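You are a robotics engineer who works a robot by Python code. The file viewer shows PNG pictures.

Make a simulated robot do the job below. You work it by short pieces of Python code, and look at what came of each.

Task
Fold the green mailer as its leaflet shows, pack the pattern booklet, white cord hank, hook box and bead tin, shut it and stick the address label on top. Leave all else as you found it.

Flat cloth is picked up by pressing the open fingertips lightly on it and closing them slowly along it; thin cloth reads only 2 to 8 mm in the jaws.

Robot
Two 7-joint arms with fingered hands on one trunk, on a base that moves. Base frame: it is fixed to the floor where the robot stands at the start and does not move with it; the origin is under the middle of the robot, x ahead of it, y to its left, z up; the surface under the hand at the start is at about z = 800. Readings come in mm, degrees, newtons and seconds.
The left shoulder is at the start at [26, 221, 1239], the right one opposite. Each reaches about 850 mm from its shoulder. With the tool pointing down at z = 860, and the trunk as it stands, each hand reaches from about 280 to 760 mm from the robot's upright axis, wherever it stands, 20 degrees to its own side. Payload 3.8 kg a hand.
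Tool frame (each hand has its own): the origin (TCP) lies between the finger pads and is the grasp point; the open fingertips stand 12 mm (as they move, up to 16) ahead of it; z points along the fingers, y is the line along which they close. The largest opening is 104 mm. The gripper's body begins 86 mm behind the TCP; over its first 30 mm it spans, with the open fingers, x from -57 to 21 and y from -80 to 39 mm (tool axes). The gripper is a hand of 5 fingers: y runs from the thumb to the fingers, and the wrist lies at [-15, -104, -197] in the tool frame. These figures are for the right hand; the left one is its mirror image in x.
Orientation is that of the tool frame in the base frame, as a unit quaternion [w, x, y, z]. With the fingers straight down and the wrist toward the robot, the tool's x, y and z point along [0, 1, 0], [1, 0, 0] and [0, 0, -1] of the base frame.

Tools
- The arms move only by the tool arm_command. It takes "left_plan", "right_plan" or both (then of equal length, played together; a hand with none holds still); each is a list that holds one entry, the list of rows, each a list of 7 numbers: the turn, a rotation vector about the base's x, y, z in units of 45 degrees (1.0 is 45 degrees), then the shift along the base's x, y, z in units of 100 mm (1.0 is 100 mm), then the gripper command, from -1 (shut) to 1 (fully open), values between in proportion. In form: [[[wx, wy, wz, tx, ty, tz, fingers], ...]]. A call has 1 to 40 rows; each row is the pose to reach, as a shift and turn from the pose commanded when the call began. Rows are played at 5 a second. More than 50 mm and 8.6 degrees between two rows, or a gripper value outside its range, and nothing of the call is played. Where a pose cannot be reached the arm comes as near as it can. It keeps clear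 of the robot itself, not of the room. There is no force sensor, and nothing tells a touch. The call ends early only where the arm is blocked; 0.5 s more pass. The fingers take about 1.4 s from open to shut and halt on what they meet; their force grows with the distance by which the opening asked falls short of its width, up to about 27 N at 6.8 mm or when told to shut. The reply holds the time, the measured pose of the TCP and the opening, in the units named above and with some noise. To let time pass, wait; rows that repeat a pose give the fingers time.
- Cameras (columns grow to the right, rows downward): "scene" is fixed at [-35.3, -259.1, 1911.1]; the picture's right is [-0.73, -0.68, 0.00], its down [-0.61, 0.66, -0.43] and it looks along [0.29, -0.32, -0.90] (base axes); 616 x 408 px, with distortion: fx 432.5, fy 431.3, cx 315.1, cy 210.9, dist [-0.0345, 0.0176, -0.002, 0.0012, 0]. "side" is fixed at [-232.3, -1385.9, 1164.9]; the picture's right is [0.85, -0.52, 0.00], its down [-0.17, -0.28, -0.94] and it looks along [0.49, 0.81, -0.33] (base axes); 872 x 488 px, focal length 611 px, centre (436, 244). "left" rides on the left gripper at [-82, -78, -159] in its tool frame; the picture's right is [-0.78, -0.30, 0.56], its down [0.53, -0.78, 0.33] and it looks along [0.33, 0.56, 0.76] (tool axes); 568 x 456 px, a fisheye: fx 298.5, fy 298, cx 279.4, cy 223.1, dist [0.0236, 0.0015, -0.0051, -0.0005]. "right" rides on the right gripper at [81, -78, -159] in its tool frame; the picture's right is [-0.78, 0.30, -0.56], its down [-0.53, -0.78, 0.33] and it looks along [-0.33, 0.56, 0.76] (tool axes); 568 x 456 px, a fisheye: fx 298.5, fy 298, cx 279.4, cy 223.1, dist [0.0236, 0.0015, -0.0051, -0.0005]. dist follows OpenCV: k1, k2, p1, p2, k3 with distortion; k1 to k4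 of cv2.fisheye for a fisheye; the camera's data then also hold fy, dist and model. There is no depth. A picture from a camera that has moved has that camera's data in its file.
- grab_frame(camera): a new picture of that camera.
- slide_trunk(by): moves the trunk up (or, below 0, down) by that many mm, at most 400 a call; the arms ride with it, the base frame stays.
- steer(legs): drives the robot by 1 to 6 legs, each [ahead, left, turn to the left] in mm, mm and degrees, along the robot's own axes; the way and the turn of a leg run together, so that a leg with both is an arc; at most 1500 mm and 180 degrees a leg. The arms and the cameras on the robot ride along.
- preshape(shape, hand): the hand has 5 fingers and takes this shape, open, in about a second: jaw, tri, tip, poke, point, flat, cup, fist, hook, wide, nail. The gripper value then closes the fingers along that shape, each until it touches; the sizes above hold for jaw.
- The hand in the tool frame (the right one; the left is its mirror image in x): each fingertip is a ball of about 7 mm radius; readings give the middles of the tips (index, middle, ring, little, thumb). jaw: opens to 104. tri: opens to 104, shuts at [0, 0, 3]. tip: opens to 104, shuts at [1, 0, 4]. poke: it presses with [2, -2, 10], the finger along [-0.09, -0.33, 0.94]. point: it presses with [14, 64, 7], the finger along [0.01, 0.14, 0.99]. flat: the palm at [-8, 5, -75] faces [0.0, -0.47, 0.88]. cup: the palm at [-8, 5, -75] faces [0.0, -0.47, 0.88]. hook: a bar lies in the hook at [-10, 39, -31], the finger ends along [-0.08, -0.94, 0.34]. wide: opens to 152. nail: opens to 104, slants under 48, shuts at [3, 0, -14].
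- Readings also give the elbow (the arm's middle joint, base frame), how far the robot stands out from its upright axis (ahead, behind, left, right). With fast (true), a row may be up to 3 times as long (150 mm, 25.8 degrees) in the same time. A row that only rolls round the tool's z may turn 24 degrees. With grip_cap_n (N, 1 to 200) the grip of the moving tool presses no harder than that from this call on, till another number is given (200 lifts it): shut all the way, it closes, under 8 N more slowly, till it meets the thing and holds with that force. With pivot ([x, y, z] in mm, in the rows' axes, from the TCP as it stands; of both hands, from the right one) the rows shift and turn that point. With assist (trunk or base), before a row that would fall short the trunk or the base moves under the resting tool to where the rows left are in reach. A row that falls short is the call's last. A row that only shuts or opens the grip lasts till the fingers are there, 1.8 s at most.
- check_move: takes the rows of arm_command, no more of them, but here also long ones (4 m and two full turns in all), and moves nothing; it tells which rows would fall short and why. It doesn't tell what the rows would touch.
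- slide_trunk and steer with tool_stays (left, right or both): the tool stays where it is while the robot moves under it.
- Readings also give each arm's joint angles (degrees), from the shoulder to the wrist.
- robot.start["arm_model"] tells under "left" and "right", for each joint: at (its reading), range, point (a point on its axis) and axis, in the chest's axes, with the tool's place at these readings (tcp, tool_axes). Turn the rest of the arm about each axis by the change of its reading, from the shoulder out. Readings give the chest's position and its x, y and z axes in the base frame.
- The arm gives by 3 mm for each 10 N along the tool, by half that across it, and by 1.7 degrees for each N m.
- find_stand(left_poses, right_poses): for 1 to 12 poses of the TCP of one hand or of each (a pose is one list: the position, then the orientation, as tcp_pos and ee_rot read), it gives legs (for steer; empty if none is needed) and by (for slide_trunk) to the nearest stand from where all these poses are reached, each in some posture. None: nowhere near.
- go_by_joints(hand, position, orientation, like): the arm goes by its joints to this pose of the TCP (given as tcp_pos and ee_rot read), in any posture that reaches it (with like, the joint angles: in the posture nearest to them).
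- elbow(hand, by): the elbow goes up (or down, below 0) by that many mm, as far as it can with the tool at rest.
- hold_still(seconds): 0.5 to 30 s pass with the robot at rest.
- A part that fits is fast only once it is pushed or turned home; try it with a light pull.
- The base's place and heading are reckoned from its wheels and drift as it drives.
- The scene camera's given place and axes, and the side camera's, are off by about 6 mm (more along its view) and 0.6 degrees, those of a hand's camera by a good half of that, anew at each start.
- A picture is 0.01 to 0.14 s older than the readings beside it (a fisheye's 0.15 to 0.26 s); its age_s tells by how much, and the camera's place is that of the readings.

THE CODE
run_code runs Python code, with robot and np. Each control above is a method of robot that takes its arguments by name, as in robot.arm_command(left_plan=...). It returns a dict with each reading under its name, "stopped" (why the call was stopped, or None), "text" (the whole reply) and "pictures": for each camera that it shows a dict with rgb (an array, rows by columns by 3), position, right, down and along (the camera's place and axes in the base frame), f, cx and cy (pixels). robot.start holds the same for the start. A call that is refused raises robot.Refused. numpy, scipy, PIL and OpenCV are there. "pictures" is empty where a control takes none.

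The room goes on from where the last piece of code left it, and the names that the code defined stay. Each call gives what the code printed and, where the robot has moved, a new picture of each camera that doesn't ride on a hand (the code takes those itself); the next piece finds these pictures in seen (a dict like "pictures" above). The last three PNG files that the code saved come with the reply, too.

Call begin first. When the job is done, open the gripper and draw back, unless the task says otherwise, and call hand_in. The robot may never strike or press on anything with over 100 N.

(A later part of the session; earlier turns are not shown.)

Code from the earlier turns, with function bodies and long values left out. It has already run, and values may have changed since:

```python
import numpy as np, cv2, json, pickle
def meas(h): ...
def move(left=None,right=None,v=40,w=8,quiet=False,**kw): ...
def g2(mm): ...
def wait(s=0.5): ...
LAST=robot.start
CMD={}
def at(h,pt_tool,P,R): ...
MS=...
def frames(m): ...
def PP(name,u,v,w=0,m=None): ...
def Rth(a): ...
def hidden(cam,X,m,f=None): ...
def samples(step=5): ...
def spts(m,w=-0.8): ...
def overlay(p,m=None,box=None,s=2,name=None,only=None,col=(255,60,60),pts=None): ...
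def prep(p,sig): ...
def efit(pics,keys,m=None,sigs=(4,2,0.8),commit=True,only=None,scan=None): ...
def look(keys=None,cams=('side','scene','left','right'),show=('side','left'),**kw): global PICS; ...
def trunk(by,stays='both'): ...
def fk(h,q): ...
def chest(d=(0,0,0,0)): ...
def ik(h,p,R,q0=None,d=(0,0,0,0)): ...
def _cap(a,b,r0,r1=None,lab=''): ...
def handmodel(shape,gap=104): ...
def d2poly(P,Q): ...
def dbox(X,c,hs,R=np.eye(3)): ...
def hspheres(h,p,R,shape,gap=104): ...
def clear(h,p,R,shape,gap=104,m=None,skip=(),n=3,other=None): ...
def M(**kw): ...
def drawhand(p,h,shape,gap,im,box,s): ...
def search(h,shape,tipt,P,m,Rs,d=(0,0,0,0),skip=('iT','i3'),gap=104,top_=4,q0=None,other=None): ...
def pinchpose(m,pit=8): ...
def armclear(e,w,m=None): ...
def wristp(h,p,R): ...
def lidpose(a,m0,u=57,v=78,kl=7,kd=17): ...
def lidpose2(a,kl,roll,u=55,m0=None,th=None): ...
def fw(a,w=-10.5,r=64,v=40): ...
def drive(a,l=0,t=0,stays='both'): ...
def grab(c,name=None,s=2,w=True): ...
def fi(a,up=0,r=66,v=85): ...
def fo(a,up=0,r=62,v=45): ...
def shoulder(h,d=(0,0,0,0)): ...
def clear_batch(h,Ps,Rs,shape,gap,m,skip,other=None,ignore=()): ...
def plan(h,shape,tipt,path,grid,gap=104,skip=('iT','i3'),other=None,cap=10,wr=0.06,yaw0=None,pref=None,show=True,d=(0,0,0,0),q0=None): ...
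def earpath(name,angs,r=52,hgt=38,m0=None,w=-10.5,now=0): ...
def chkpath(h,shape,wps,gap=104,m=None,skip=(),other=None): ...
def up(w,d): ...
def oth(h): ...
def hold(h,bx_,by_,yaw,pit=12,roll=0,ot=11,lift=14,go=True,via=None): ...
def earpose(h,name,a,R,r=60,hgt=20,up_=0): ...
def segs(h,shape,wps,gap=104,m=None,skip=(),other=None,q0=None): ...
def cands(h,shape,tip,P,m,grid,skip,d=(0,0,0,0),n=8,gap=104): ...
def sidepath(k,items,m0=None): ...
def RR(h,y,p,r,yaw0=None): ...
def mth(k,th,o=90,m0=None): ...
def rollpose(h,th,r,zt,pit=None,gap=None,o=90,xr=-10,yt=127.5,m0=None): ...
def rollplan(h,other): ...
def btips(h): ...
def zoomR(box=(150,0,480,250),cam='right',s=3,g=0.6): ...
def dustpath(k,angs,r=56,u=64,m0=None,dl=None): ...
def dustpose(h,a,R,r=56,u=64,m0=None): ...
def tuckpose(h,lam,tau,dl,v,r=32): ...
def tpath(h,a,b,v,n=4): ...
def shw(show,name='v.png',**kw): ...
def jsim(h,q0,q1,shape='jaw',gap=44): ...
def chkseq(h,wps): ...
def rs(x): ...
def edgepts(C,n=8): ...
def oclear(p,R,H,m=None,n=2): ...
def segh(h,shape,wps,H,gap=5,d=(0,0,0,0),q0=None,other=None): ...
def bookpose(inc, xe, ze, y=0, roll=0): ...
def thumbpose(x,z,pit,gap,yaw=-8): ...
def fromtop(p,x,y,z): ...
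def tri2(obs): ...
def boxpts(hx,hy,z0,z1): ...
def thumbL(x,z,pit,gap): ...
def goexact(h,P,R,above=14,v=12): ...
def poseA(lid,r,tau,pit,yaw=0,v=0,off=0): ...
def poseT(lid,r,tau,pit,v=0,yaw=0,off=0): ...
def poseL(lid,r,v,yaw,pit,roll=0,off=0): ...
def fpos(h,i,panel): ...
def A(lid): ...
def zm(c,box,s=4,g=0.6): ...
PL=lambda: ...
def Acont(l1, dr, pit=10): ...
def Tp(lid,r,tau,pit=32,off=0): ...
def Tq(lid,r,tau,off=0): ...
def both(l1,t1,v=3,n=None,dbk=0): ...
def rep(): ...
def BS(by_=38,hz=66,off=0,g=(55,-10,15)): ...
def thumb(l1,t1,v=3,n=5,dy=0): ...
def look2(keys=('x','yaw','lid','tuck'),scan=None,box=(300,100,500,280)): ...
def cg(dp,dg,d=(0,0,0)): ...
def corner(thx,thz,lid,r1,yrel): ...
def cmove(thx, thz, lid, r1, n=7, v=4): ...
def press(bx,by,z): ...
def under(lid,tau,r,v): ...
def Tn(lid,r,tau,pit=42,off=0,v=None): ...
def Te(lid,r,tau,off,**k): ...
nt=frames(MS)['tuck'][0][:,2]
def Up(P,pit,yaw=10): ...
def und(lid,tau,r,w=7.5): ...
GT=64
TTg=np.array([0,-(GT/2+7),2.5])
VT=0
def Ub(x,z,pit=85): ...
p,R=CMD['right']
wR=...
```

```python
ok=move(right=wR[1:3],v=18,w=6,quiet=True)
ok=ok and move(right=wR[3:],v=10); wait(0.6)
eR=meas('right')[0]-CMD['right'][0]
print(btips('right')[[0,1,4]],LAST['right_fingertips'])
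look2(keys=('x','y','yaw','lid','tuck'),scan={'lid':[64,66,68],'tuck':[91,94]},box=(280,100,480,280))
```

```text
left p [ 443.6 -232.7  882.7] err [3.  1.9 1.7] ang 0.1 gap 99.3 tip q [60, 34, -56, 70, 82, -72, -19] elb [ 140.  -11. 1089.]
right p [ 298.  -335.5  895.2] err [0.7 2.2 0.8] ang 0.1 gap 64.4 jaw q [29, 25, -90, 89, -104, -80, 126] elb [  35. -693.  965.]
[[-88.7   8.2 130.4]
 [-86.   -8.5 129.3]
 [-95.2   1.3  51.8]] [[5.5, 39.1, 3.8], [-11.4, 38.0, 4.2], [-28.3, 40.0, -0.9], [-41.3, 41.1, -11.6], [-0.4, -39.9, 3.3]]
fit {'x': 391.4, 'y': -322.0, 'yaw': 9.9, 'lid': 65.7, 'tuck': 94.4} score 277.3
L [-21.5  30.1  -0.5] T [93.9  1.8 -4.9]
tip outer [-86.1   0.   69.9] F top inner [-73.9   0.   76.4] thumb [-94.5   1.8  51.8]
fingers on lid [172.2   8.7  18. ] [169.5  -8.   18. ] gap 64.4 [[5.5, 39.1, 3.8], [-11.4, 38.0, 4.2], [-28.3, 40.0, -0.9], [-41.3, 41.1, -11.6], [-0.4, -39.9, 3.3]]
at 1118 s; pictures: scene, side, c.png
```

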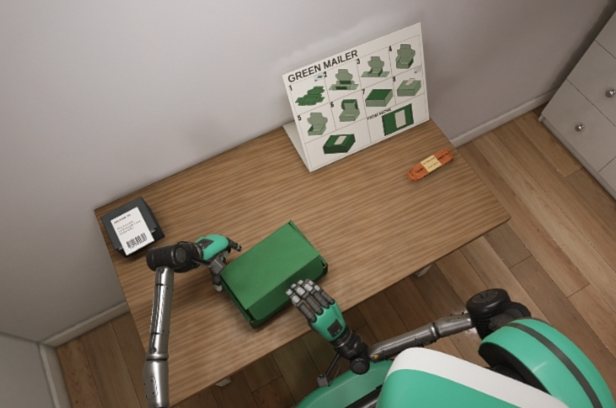

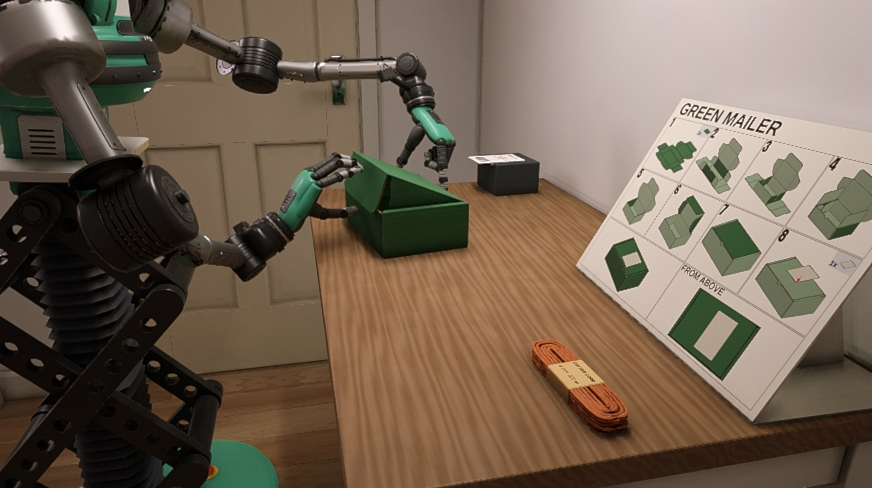

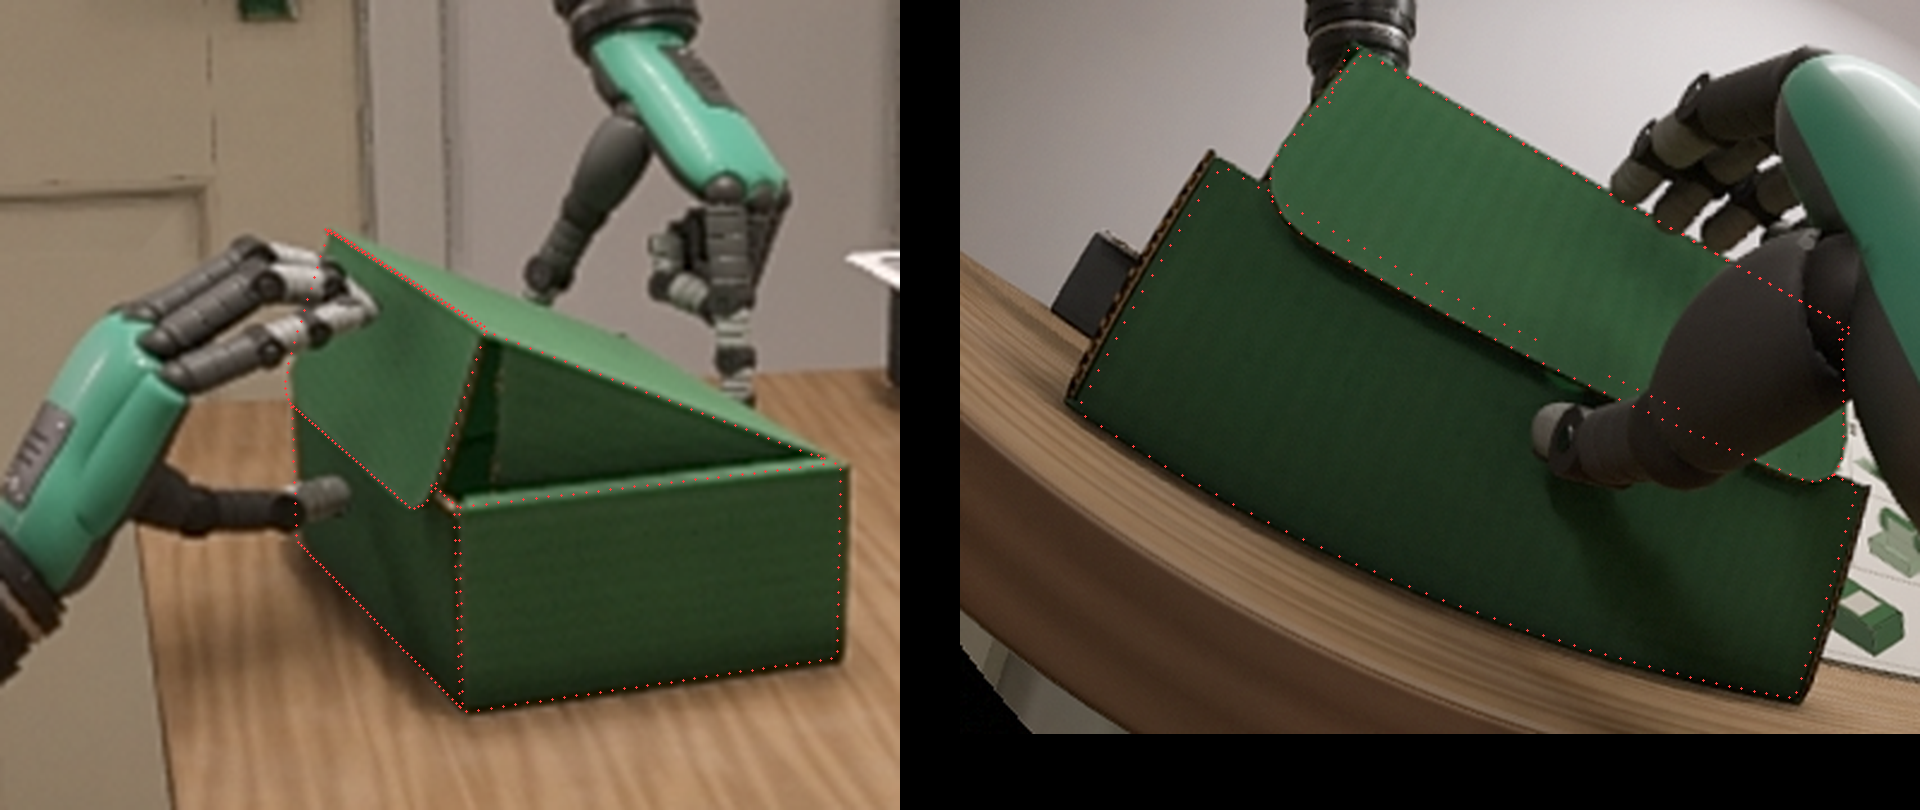

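```python
e2=PP('base',-94.5,1.8,51.8)-at('right',-TTg,CMD['right'][0],CMD['right'][1]); print(e2.round(1))
def Ue(x,z,pit=85): w=Ub(x,z,pit); return (w[0]-e2,w[1])
move(right=[Ue(-84.5,53),Ue(-84.5,56),Ue(-84.5,66),Ue(-83,75),Ue(-78,81),Ue(-71,86)],v=3,quiet=True); wait(0.5)
MS['lid']=56; MS['tuck']=93
look2(keys=('x','y','yaw','lid','tuck'),box=(280,100,480,280))
```

```text
[ 1.6  1.5 -0.2]
fit {'x': 395.2, 'y': -323.6, 'yaw': 10.3, 'lid': 56.7, 'tuck': 94.6} score 261.5
L [-18.7  31.7  -2. ] T [76.3  1.6  9.4]
tip outer [-84.9  -0.   95.6] F top inner [-73.9   0.   76.4] thumb [-75.    1.6  87.5]
fingers on lid [169.9   8.3   5. ] [167.1  -8.4   4.5] gap 64.9 [[5.5, 39.1, 3.8], [-11.4, 38.0, 4.2], [-28.3, 40.0, -0.9], [-41.3, 41.1, -11.6], [-0.2, -39.1, 3.0]]
at 1122 s; pictures: scene, side, c.png
```

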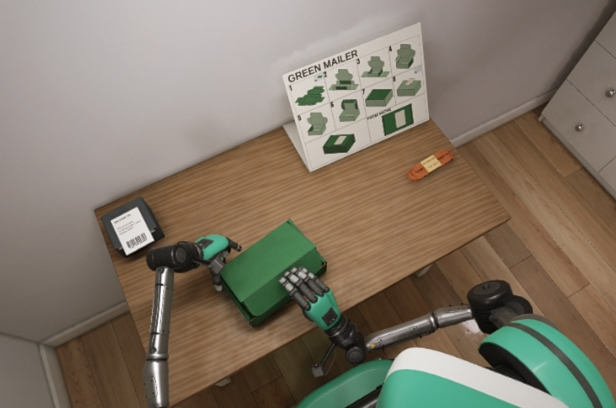

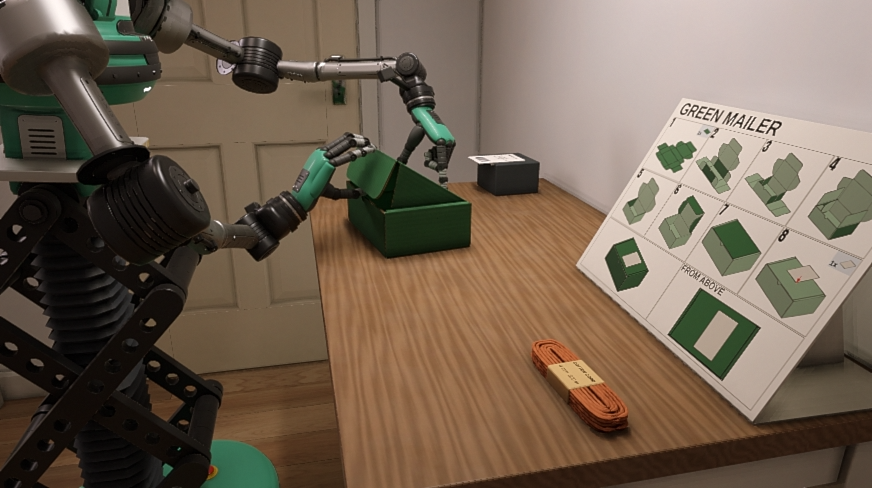

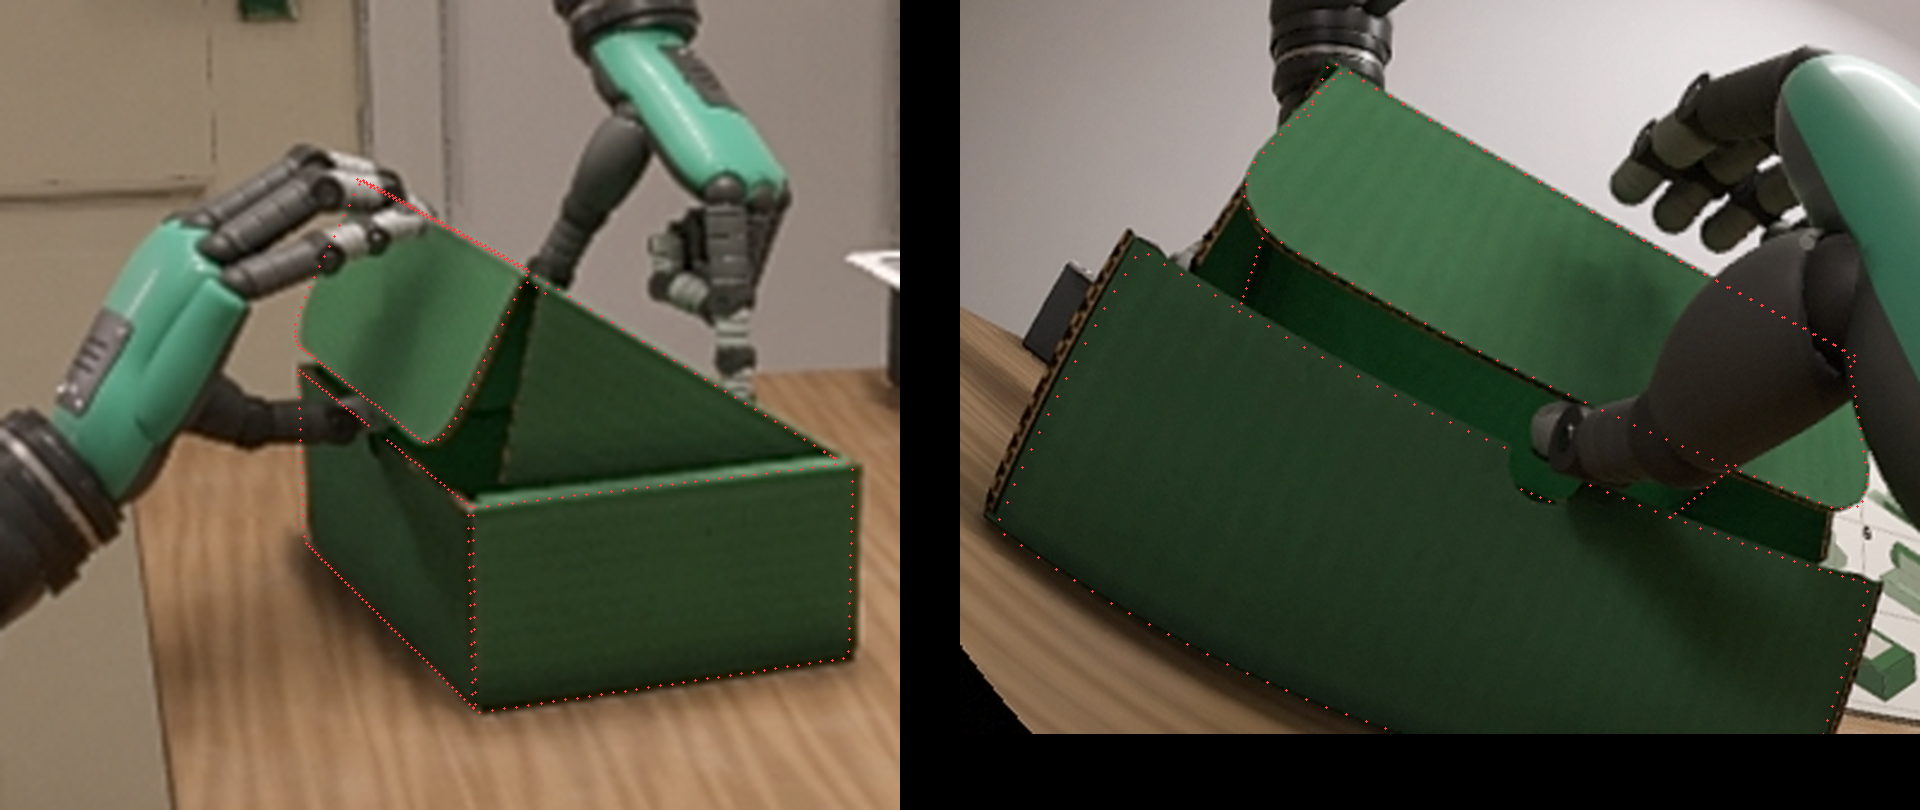

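```python
wl,m,P=poseL(35,133,34,66,0,12)
OR=('right',*meas('right'),'jaw',GT)
wL=[up(CMD['left'],[8,8,4]),up(CMD['left'],[10,14,60]),up(wl,[25,10,10]),(wl[0]-[2,2.5,1.5],wl[1])]
segs('left','tip',wL,gap=104,other=OR)
def UE(lid,tau,d,pit=85,dz=-8.5):
    Rb,pb=frames(MS)['base']; E=(PP('tuck',74,0,0,M(lid=lid,tuck=tau))-pb)@Rb
    return Ue(E[0]+d,E[2]+dz,pit)
wR=[UE(54,94,12),UE(48,92,13),UE(42,90,13),UE(35,88,13)]
for w in wR+[UE(35,60,14),UE(35,28,14,80)]: print(w[0].round(),clear('right',*w,'jaw',GT,M(lid=35,tuck=88),skip=('tT','t3'),n=1,other=('left',*wl,'tip',104)))
move(left=wL,v=14,quiet=True)
move(right=wR,v=5)
MS['lid']=35; MS['tuck']=88
look2(keys=('x','y','yaw','lid','tuck'),box=(280,60,480,240))
```

```text
[449, -227, 885] (4.0, 'Bk', 'iT') [61, 34, -55, 68, 82, -72, -20] e0 (148.2, 'lid')
  [451, -221, 941] (9.4, 'Bk', 'iT') [65, 36, -54, 71, 84, -77, -17] e0 (186.1, 'lid')
  [391, -232, 1007] (44.1, 'dL', 'tT') [60, 49, -47, 96, 91, -75, -15] e0 (227.3, 'lid')
  [364, -244, 996] (34.9, 'lid', 'tT') [56, 51, -47, 103, 89, -72, -12] e0 (212.7, 'lid')
[ 326. -337.  936.] [(-3.5, 'tuck', 'mT')]
[ 328. -337.  954.] [(10.4, 'tuck', 'mT')]
[ 332. -336.  972.] [(20.6, 'tuck', 't2')]
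[ 339. -335.  992.] [(0.6, 'tuck', 't2')]
[ 328. -337. 1026.] [(23.9, 'tuck', 't2')]
[ 338. -335. 1066.] [(55.1, 'tuck', 't2')]
left p [ 367.4 -240.6  997.9] err [3.1 3.8 2.1] ang 0.2 gap 99.3 tip q [56, 51, -47, 102, 89, -72, -12] elb [  91.   57. 1110.]
right p [ 340.5 -335.   993.7] err [ 1.7 -0.   1.4] ang 0.3 gap 62.0 jaw q [35, 30, -84, 104, -95, -70, 117] elb [  56. -714.  988.]
fit {'x': 394.3, 'y': -323.9, 'yaw': 9.8, 'lid': 36.2, 'tuck': 86.4} score 284.1
L [131.7  33.4 -16.2] T [63.4 -1.6 14.6]
tip outer [-74.2  -0.  159.6] F top inner [-73.9   0.   76.4] thumb [-55.7  -1.6 150.2]
fingers on lid [196.9   4.9  10.6] [194.4 -11.8   9.1] gap 62.0 [[5.5, 39.1, 3.8], [-11.4, 38.0, 4.2], [-28.3, 40.0, -0.9], [-41.3, 41.1, -11.6], [0.2, -40.1, 2.9]]
at 1130 s; pictures: scene, side, c.png
```

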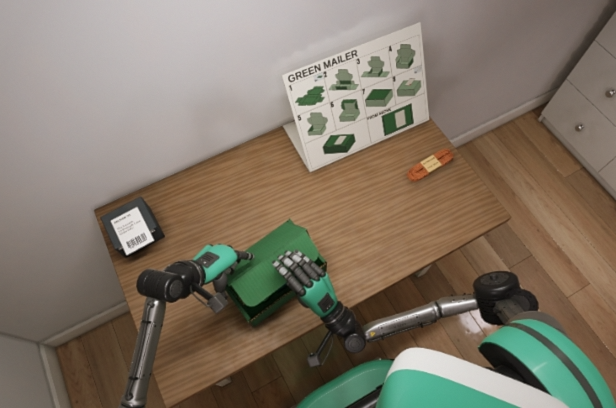

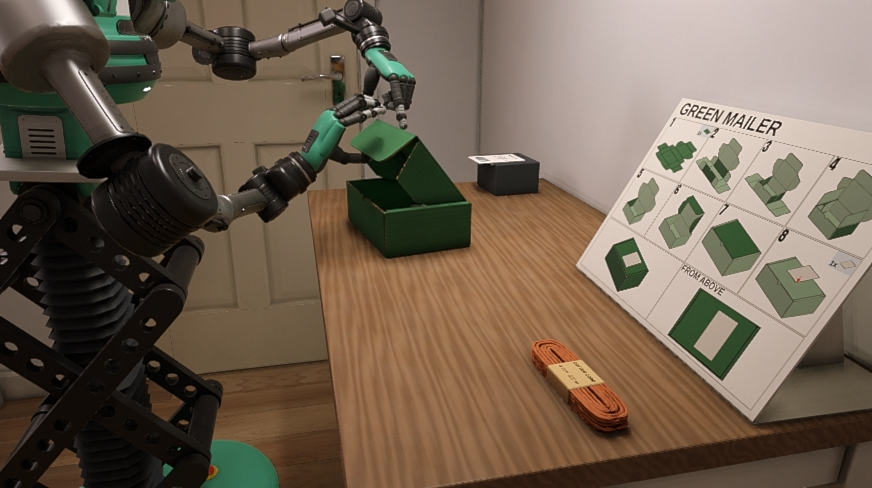

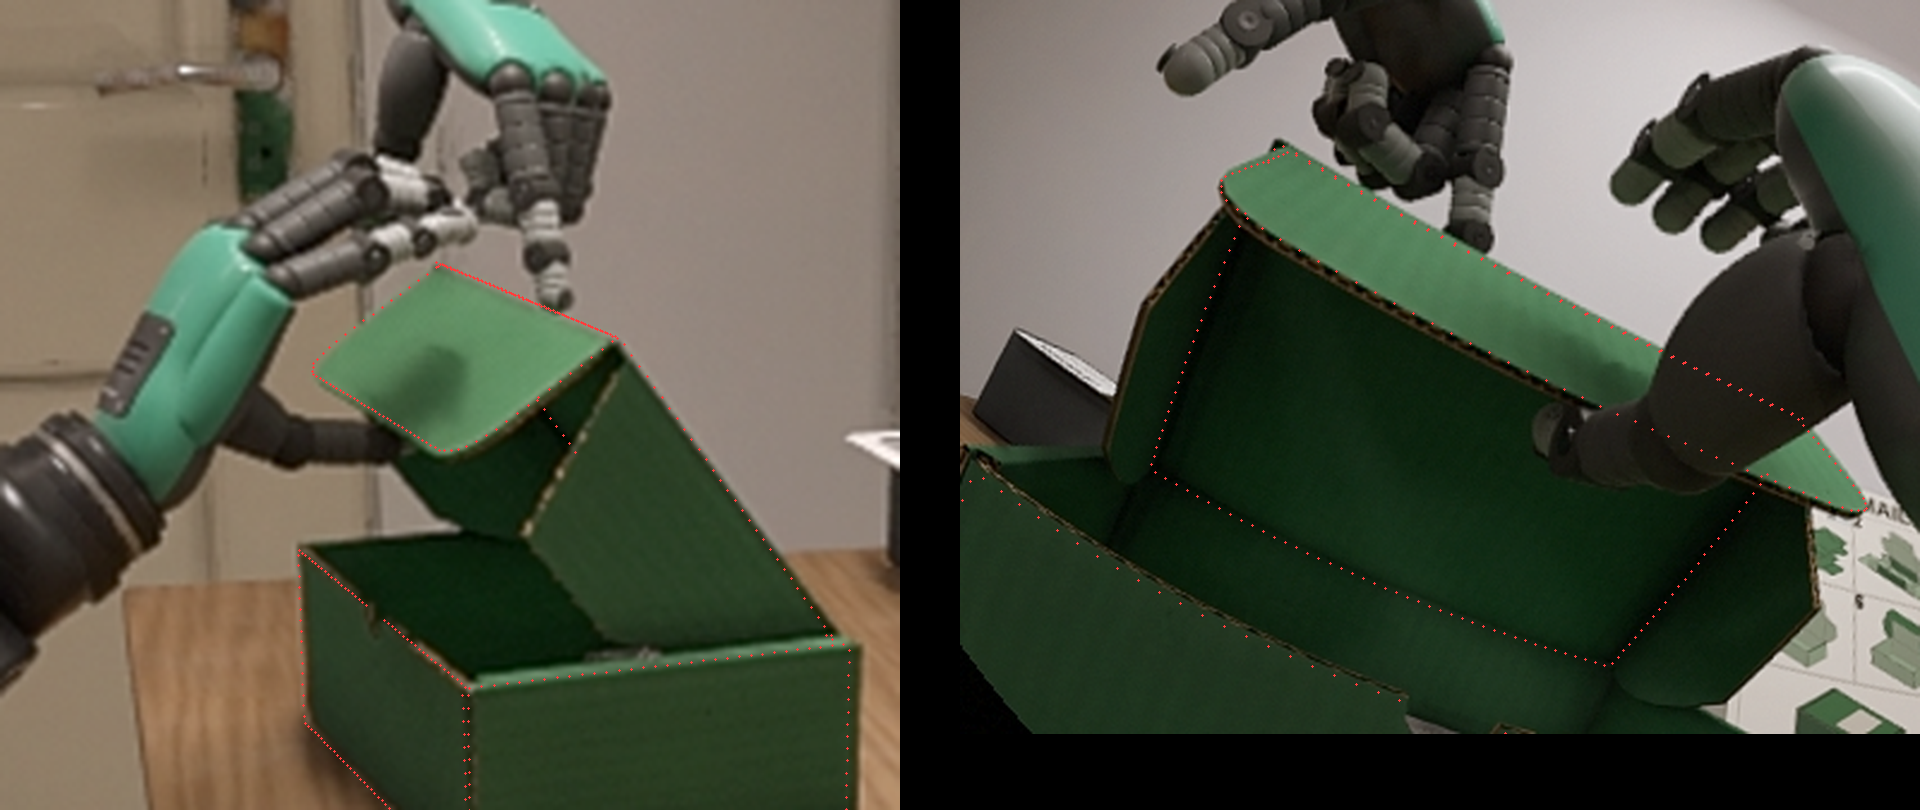

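```python
nl=frames(MS)['lid'][0][:,2]
move(left=[up(CMD['left'],nl*7.5+[0,0,-2])],v=3,quiet=True)
move(right=[UE(36,t,14) for t in (80,72,64,56)],v=4); wait(1)
MS['tuck']=60
look2(keys=('x','y','yaw','lid','tuck'),box=(280,60,480,240),scan={'lid':np.arange(26,42,2),'tuck':np.arange(48,86,3)})
```

```text
left p [ 362.5 -242.9  990.1] err [4.1 2.6 0.7] ang 0.2 gap 99.3 tip q [55, 52, -47, 104, 89, -71, -12] elb [  88.   63. 1112.]
right p [ 325.3 -335.8 1029.2] err [0.9 1.4 0.9] ang 0.2 gap 62.9 jaw q [36, 33, -83, 113, -92, -69, 111] elb [  56. -732.  997.]
fit {'x': 384.6, 'y': -321.3, 'yaw': 8.9, 'lid': 31.8, 'tuck': 62.6} score 281.7
L [124.1  28.2  -4.7] T [61.3 -4.8 13.4]
tip outer [-75.1  -0.  200.5] F top inner [-73.9  -0.   76.4] thumb [-61.2  -4.8 184.9]
fingers on lid [228.7   1.6  13. ] [226.1 -15.   11. ] gap 65.8 [[5.5, 39.1, 3.8], [-11.4, 38.0, 4.2], [-28.3, 40.0, -0.9], [-41.3, 41.1, -11.6], [0.2, -40.5, 3.4]]
at 1134 s; pictures: scene, side, c.png
```

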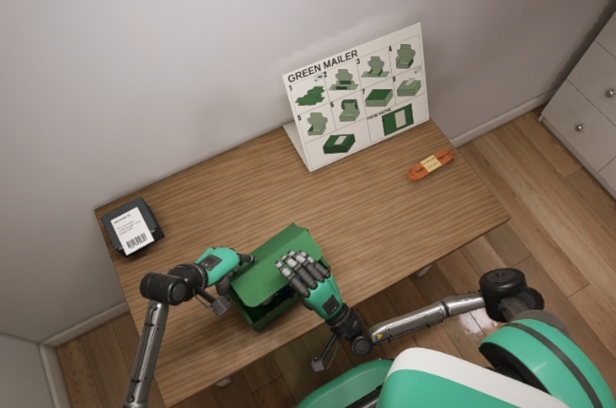

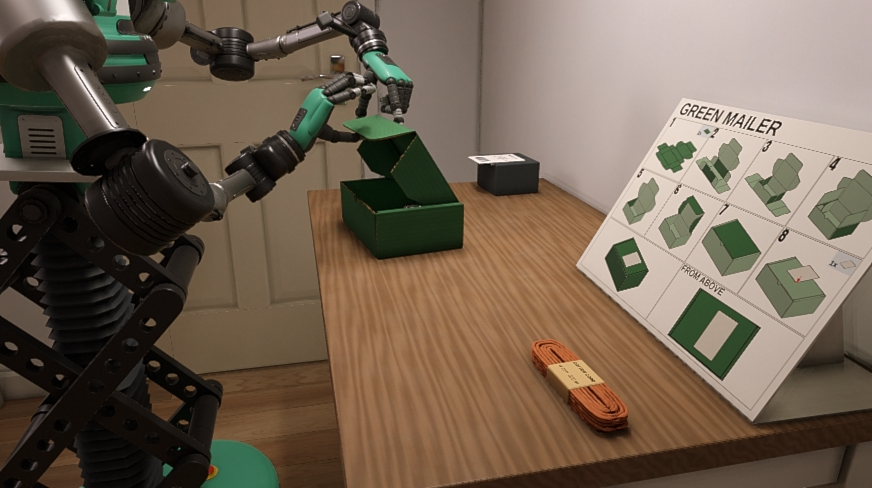

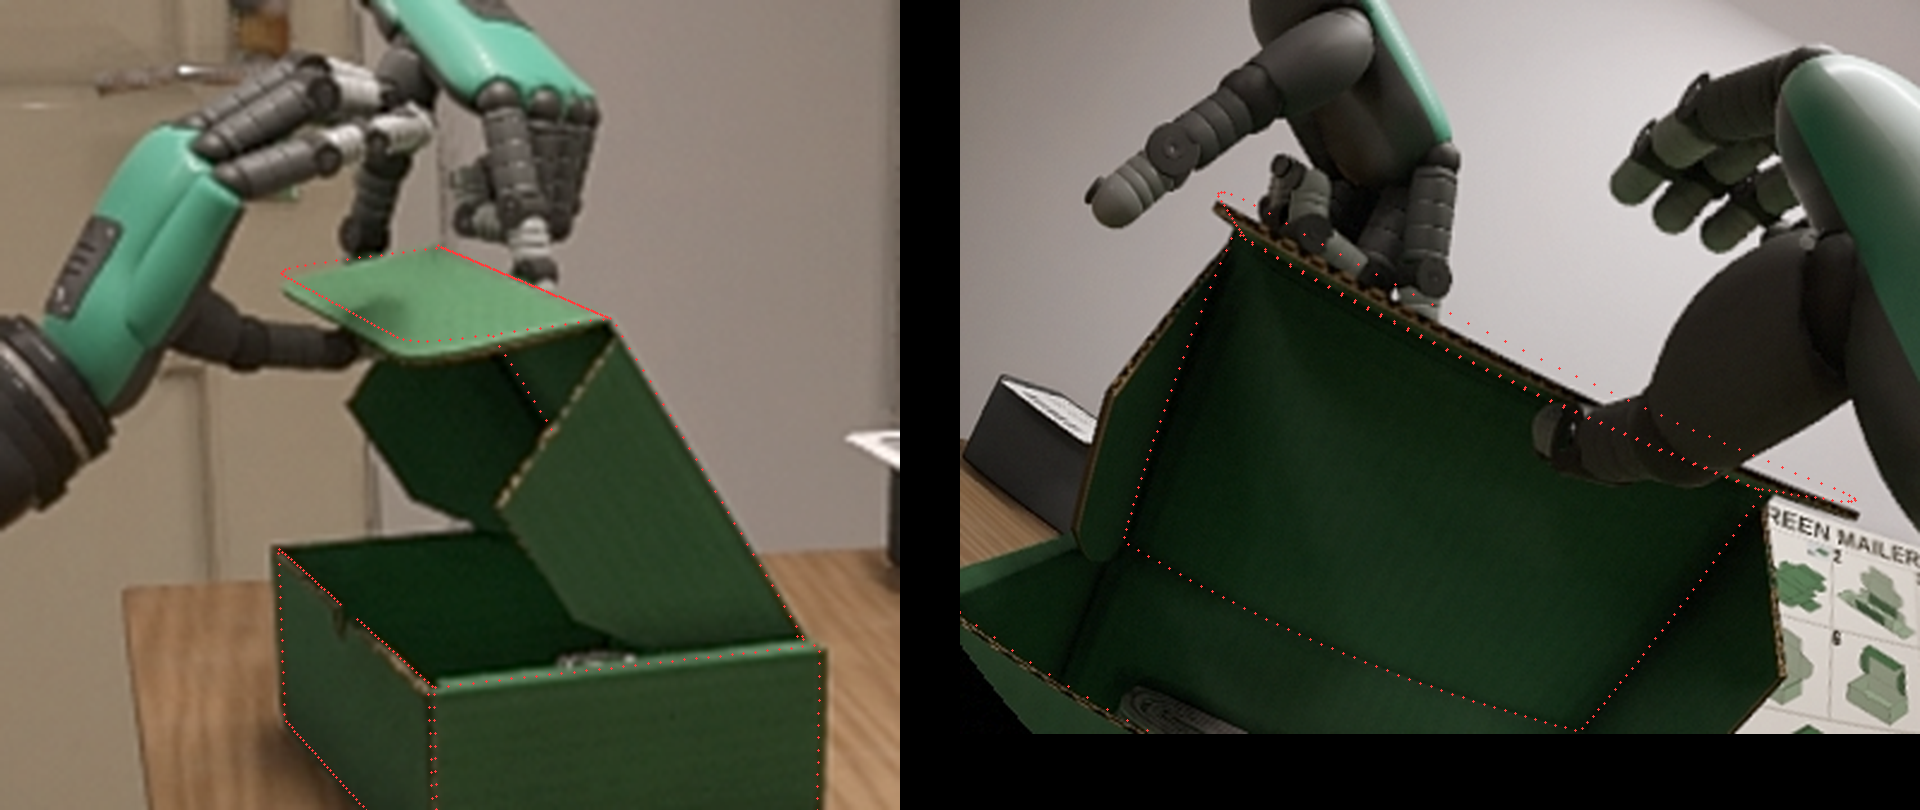

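```python
MS['tuck']=66
a=fpos('right',4,'tuck'); print(a); Pa=PP('tuck',*a); c=CMD['right']
W=[up(c,PP('tuck',a[0]-3*t,a[1],a[2]-3*t,M(tuck=66-38*t))-Pa) for t in np.linspace(0,1,7)[1:]]
OL=('left',*meas('left'),'tip',104)
print((W[-1][0]-c[0]).round(1),clear('right',*W[-1],'jaw',GT,M(tuck=28),skip=('tT','t3'),other=OL),clear('left',*meas('left'),'tip',104,M(tuck=28),skip=('iT','i3')))
move(right=W,v=4); wait(1)
MS['tuck']=34
look2(keys=('x','y','yaw','lid','tuck'),box=(280,50,480,230),scan={'lid':np.arange(20,38,2),'tuck':np.arange(20,62,3)})
```

```text
[62.1 -4.8  9.8]
[ 4.9  0.8 42.2] [(7.0, 'tuck', 't2'), (64.9, 'o:i2', 'tT'), (72.1, 'lid', 't2')] [(2.9, 'lid', 'i2'), (5.8, 'tuck', 'i2'), (19.9, 'dL', 'r2')]
left p [ 362.5 -242.6  990.7] err [4.1 2.9 1.3] ang 0.4 gap 98.3 tip q [55, 52, -47, 104, 89, -71, -12] elb [  86.   61. 1107.]
right p [ 330.2 -334.1 1071. ] err [1.  2.3 0.5] ang 0.2 gap 65.6 jaw q [37, 33, -80, 118, -87, -66, 105] elb [  62. -732.  999.]
fit {'x': 368.5, 'y': -326.6, 'yaw': 8.6, 'lid': 24.7, 'tuck': 42.4} score 274.5
L [117.1  31.3  -5. ] T [55.5 -1.6  7.2]
tip outer [-52.2  -0.  243.5] F top inner [-73.9   0.   76.4] thumb [-39.3  -1.6 226.7]
fingers on lid [253.9   5.    3.5] [251.6 -11.7   1.1] gap 64.7 [[5.5, 39.1, 3.8], [-11.4, 38.0, 4.2], [-28.3, 40.0, -0.9], [-41.3, 41.1, -11.6], [0.2, -40.5, 3.4]]
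at 1138 s; pictures: scene, side, c.png
```

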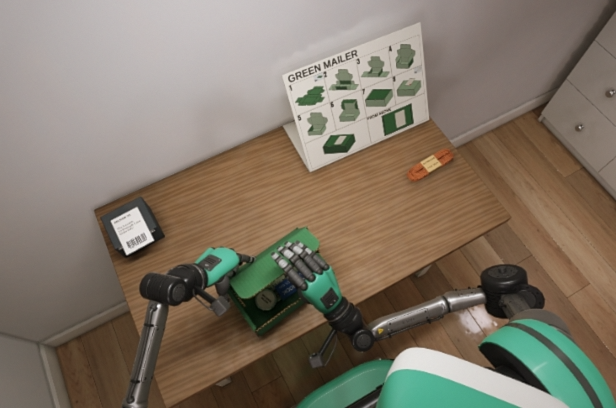

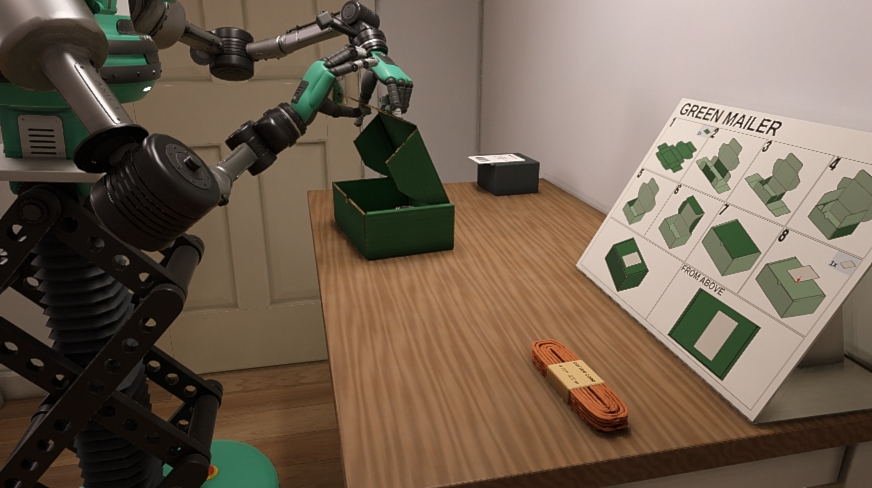

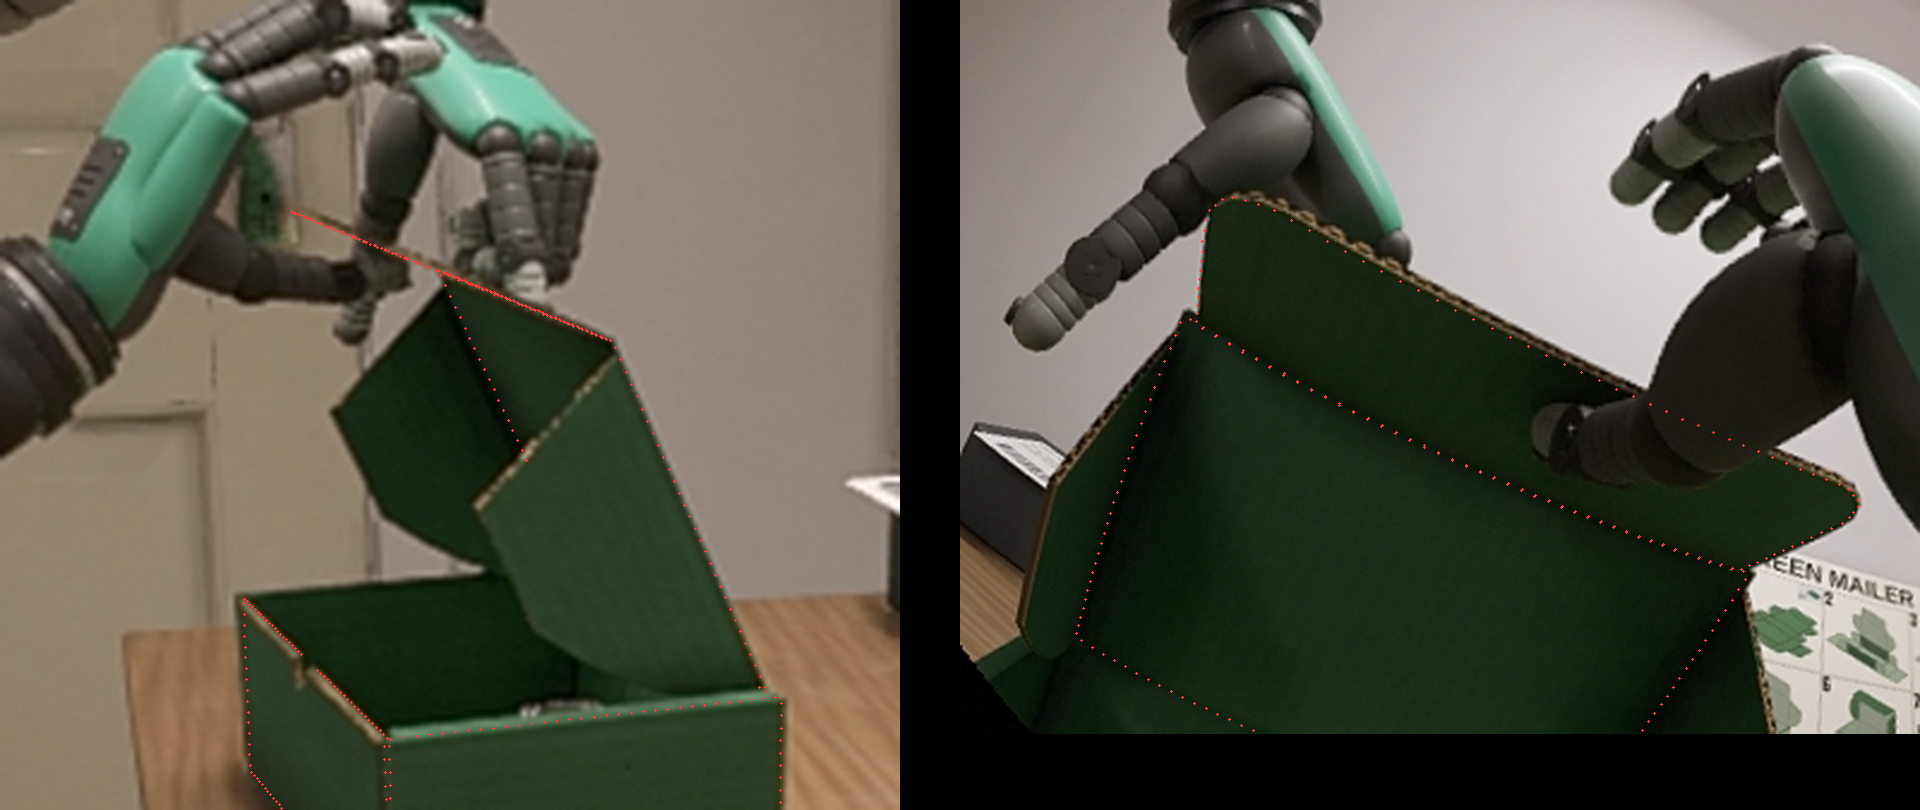

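```python
a=fpos('right',4,'tuck'); Pa=PP('tuck',*a); c=CMD['right']; t0=MS['tuck']
W=[up(c,PP('tuck',a[0]+3*t,a[1],a[2]-1*t,M(tuck=t0-17*t))-Pa) for t in np.linspace(0,1,4)[1:]]
print((W[-1][0]-c[0]).round(1),clear('left',*meas('left'),'tip',104,M(tuck=27),skip=('iT','i3')))
move(right=W,v=4,quiet=True); wait(3)
MS['tuck']=30
look2(keys=('x','y','yaw','lid','tuck'),box=(280,50,480,230),scan={'lid':np.arange(14,30,2),'tuck':np.arange(20,46,3)})
```

```text
[ 4.7  0.7 18. ] [(0.3, 'lid', 'm2'), (0.3, 'tuck', 'm2'), (14.3, 'dL', 'r2')]
fit {'x': 355.8, 'y': -328.2, 'yaw': 10.1, 'lid': 18.6, 'tuck': 35.6} score 278.1
L [113.4  28.4  -5.4] T [57.5 -5.4  7.7]
tip outer [-29.   -0.  263.5] F top inner [-73.9   0.   76.4] thumb [-22.1  -5.4 245. ]
fingers on lid [263.9   0.8   8. ] [262.  -15.9   5.9] gap 64.5 [[5.5, 39.1, 3.8], [-11.4, 38.0, 4.2], [-28.3, 40.0, -0.9], [-41.3, 41.1, -11.6], [0.2, -40.5, 3.4]]
at 1143 s; pictures: scene, side, c.png
```

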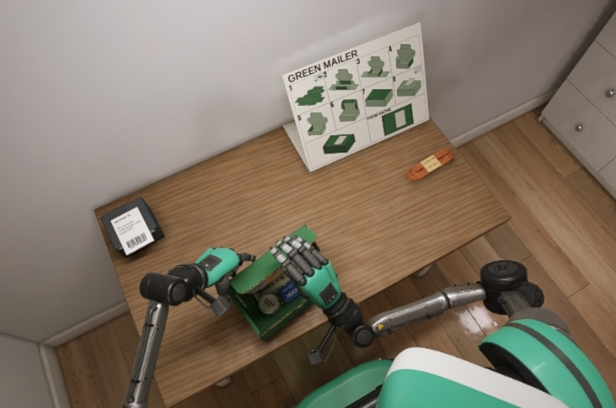

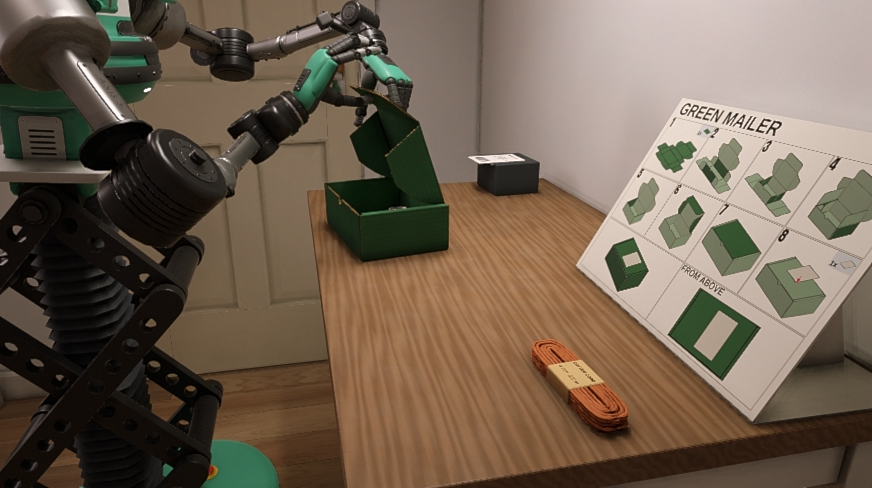

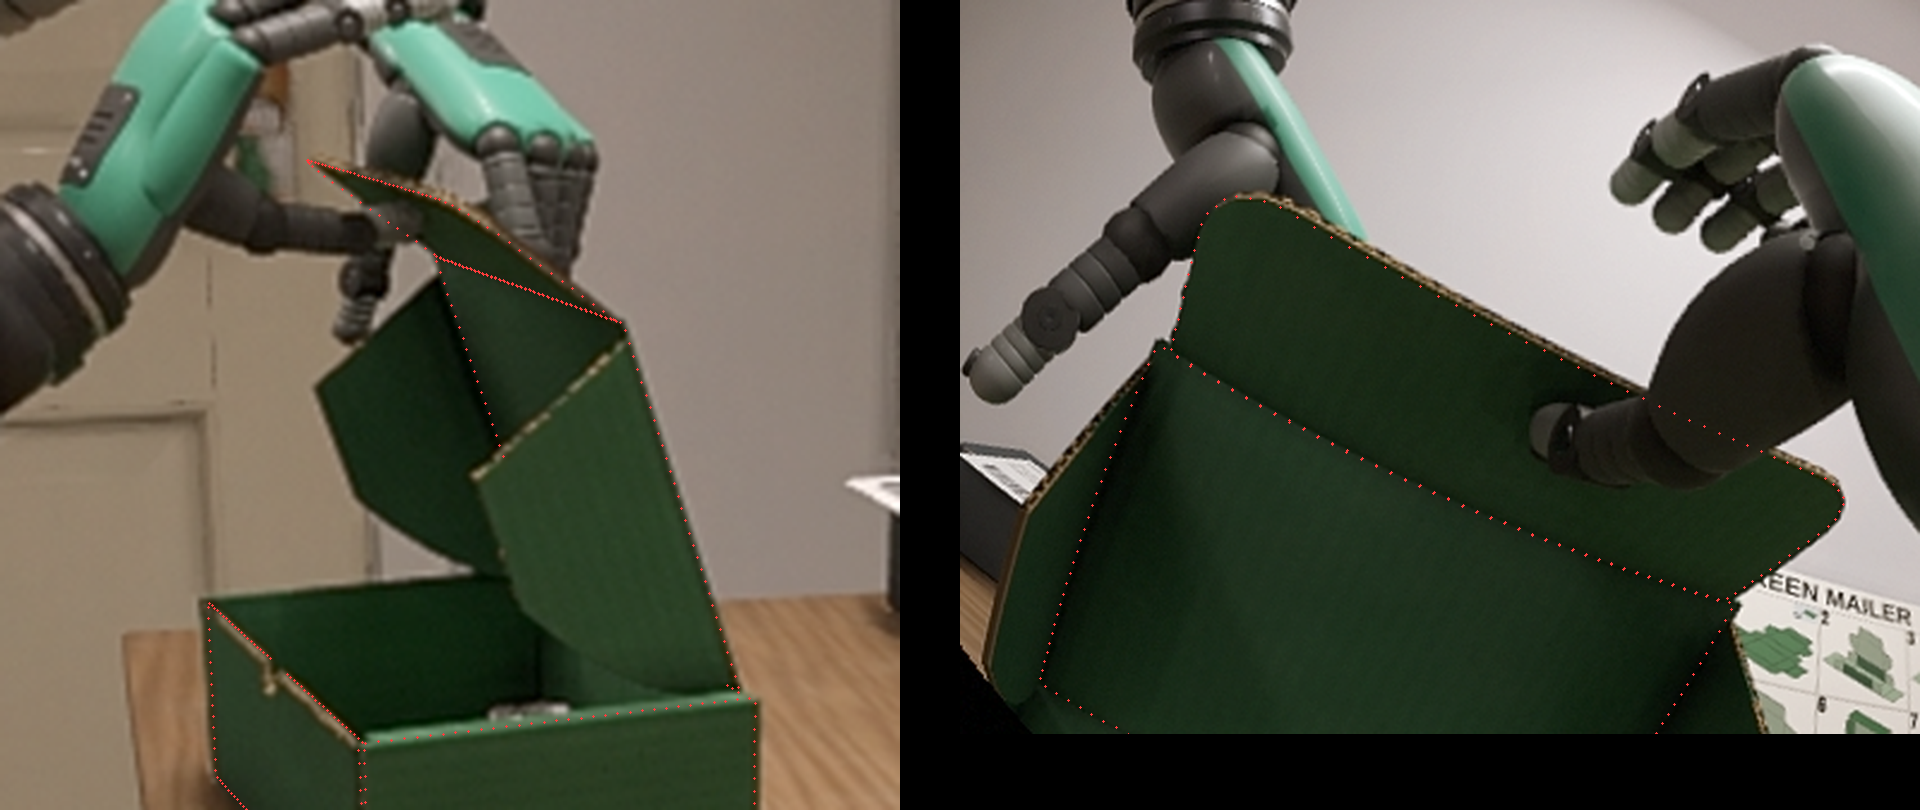

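```python
a=fpos('right',4,'tuck'); Pa=PP('tuck',*a); c=CMD['right']
def Ud(lid,tau,r,w=9): return up(c,PP('tuck',r,a[1],w,M(lid=lid,tuck=tau))-Pa)
move(right=[Ud(19,48,59),Ud(20,62,61),Ud(28,68,62,11),Ud(38,70,63,13),Ud(48,72,64,14)],v=5,quiet=True); wait(0.5)
MS['lid']=45; MS['tuck']=68
look2(keys=('x','y','yaw','lid','tuck'),box=(270,80,470,260),scan={'lid':np.arange(30,58,2),'tuck':np.arange(52,86,3)})
```

```text
fit {'x': 354.1, 'y': -329.5, 'yaw': 10.0, 'lid': 35.5, 'tuck': 50.8} score 326.5
L [106.5  29.6 -39.6] T [65.1 -2.1 70.1]
tip outer [-83.    0.  205.6] F top inner [-73.9  -0.   76.4] thumb [-79.2  -2.1 131.9]
fingers on lid [195.9   4.3  42.9] [193.4 -12.4  41.4] gap 64.7 [[5.5, 39.1, 3.8], [-11.4, 38.0, 4.2], [-28.3, 40.0, -0.9], [-41.3, 41.1, -11.6], [0.2, -40.5, 3.4]]
at 1151 s; pictures: scene, side, c.png
```

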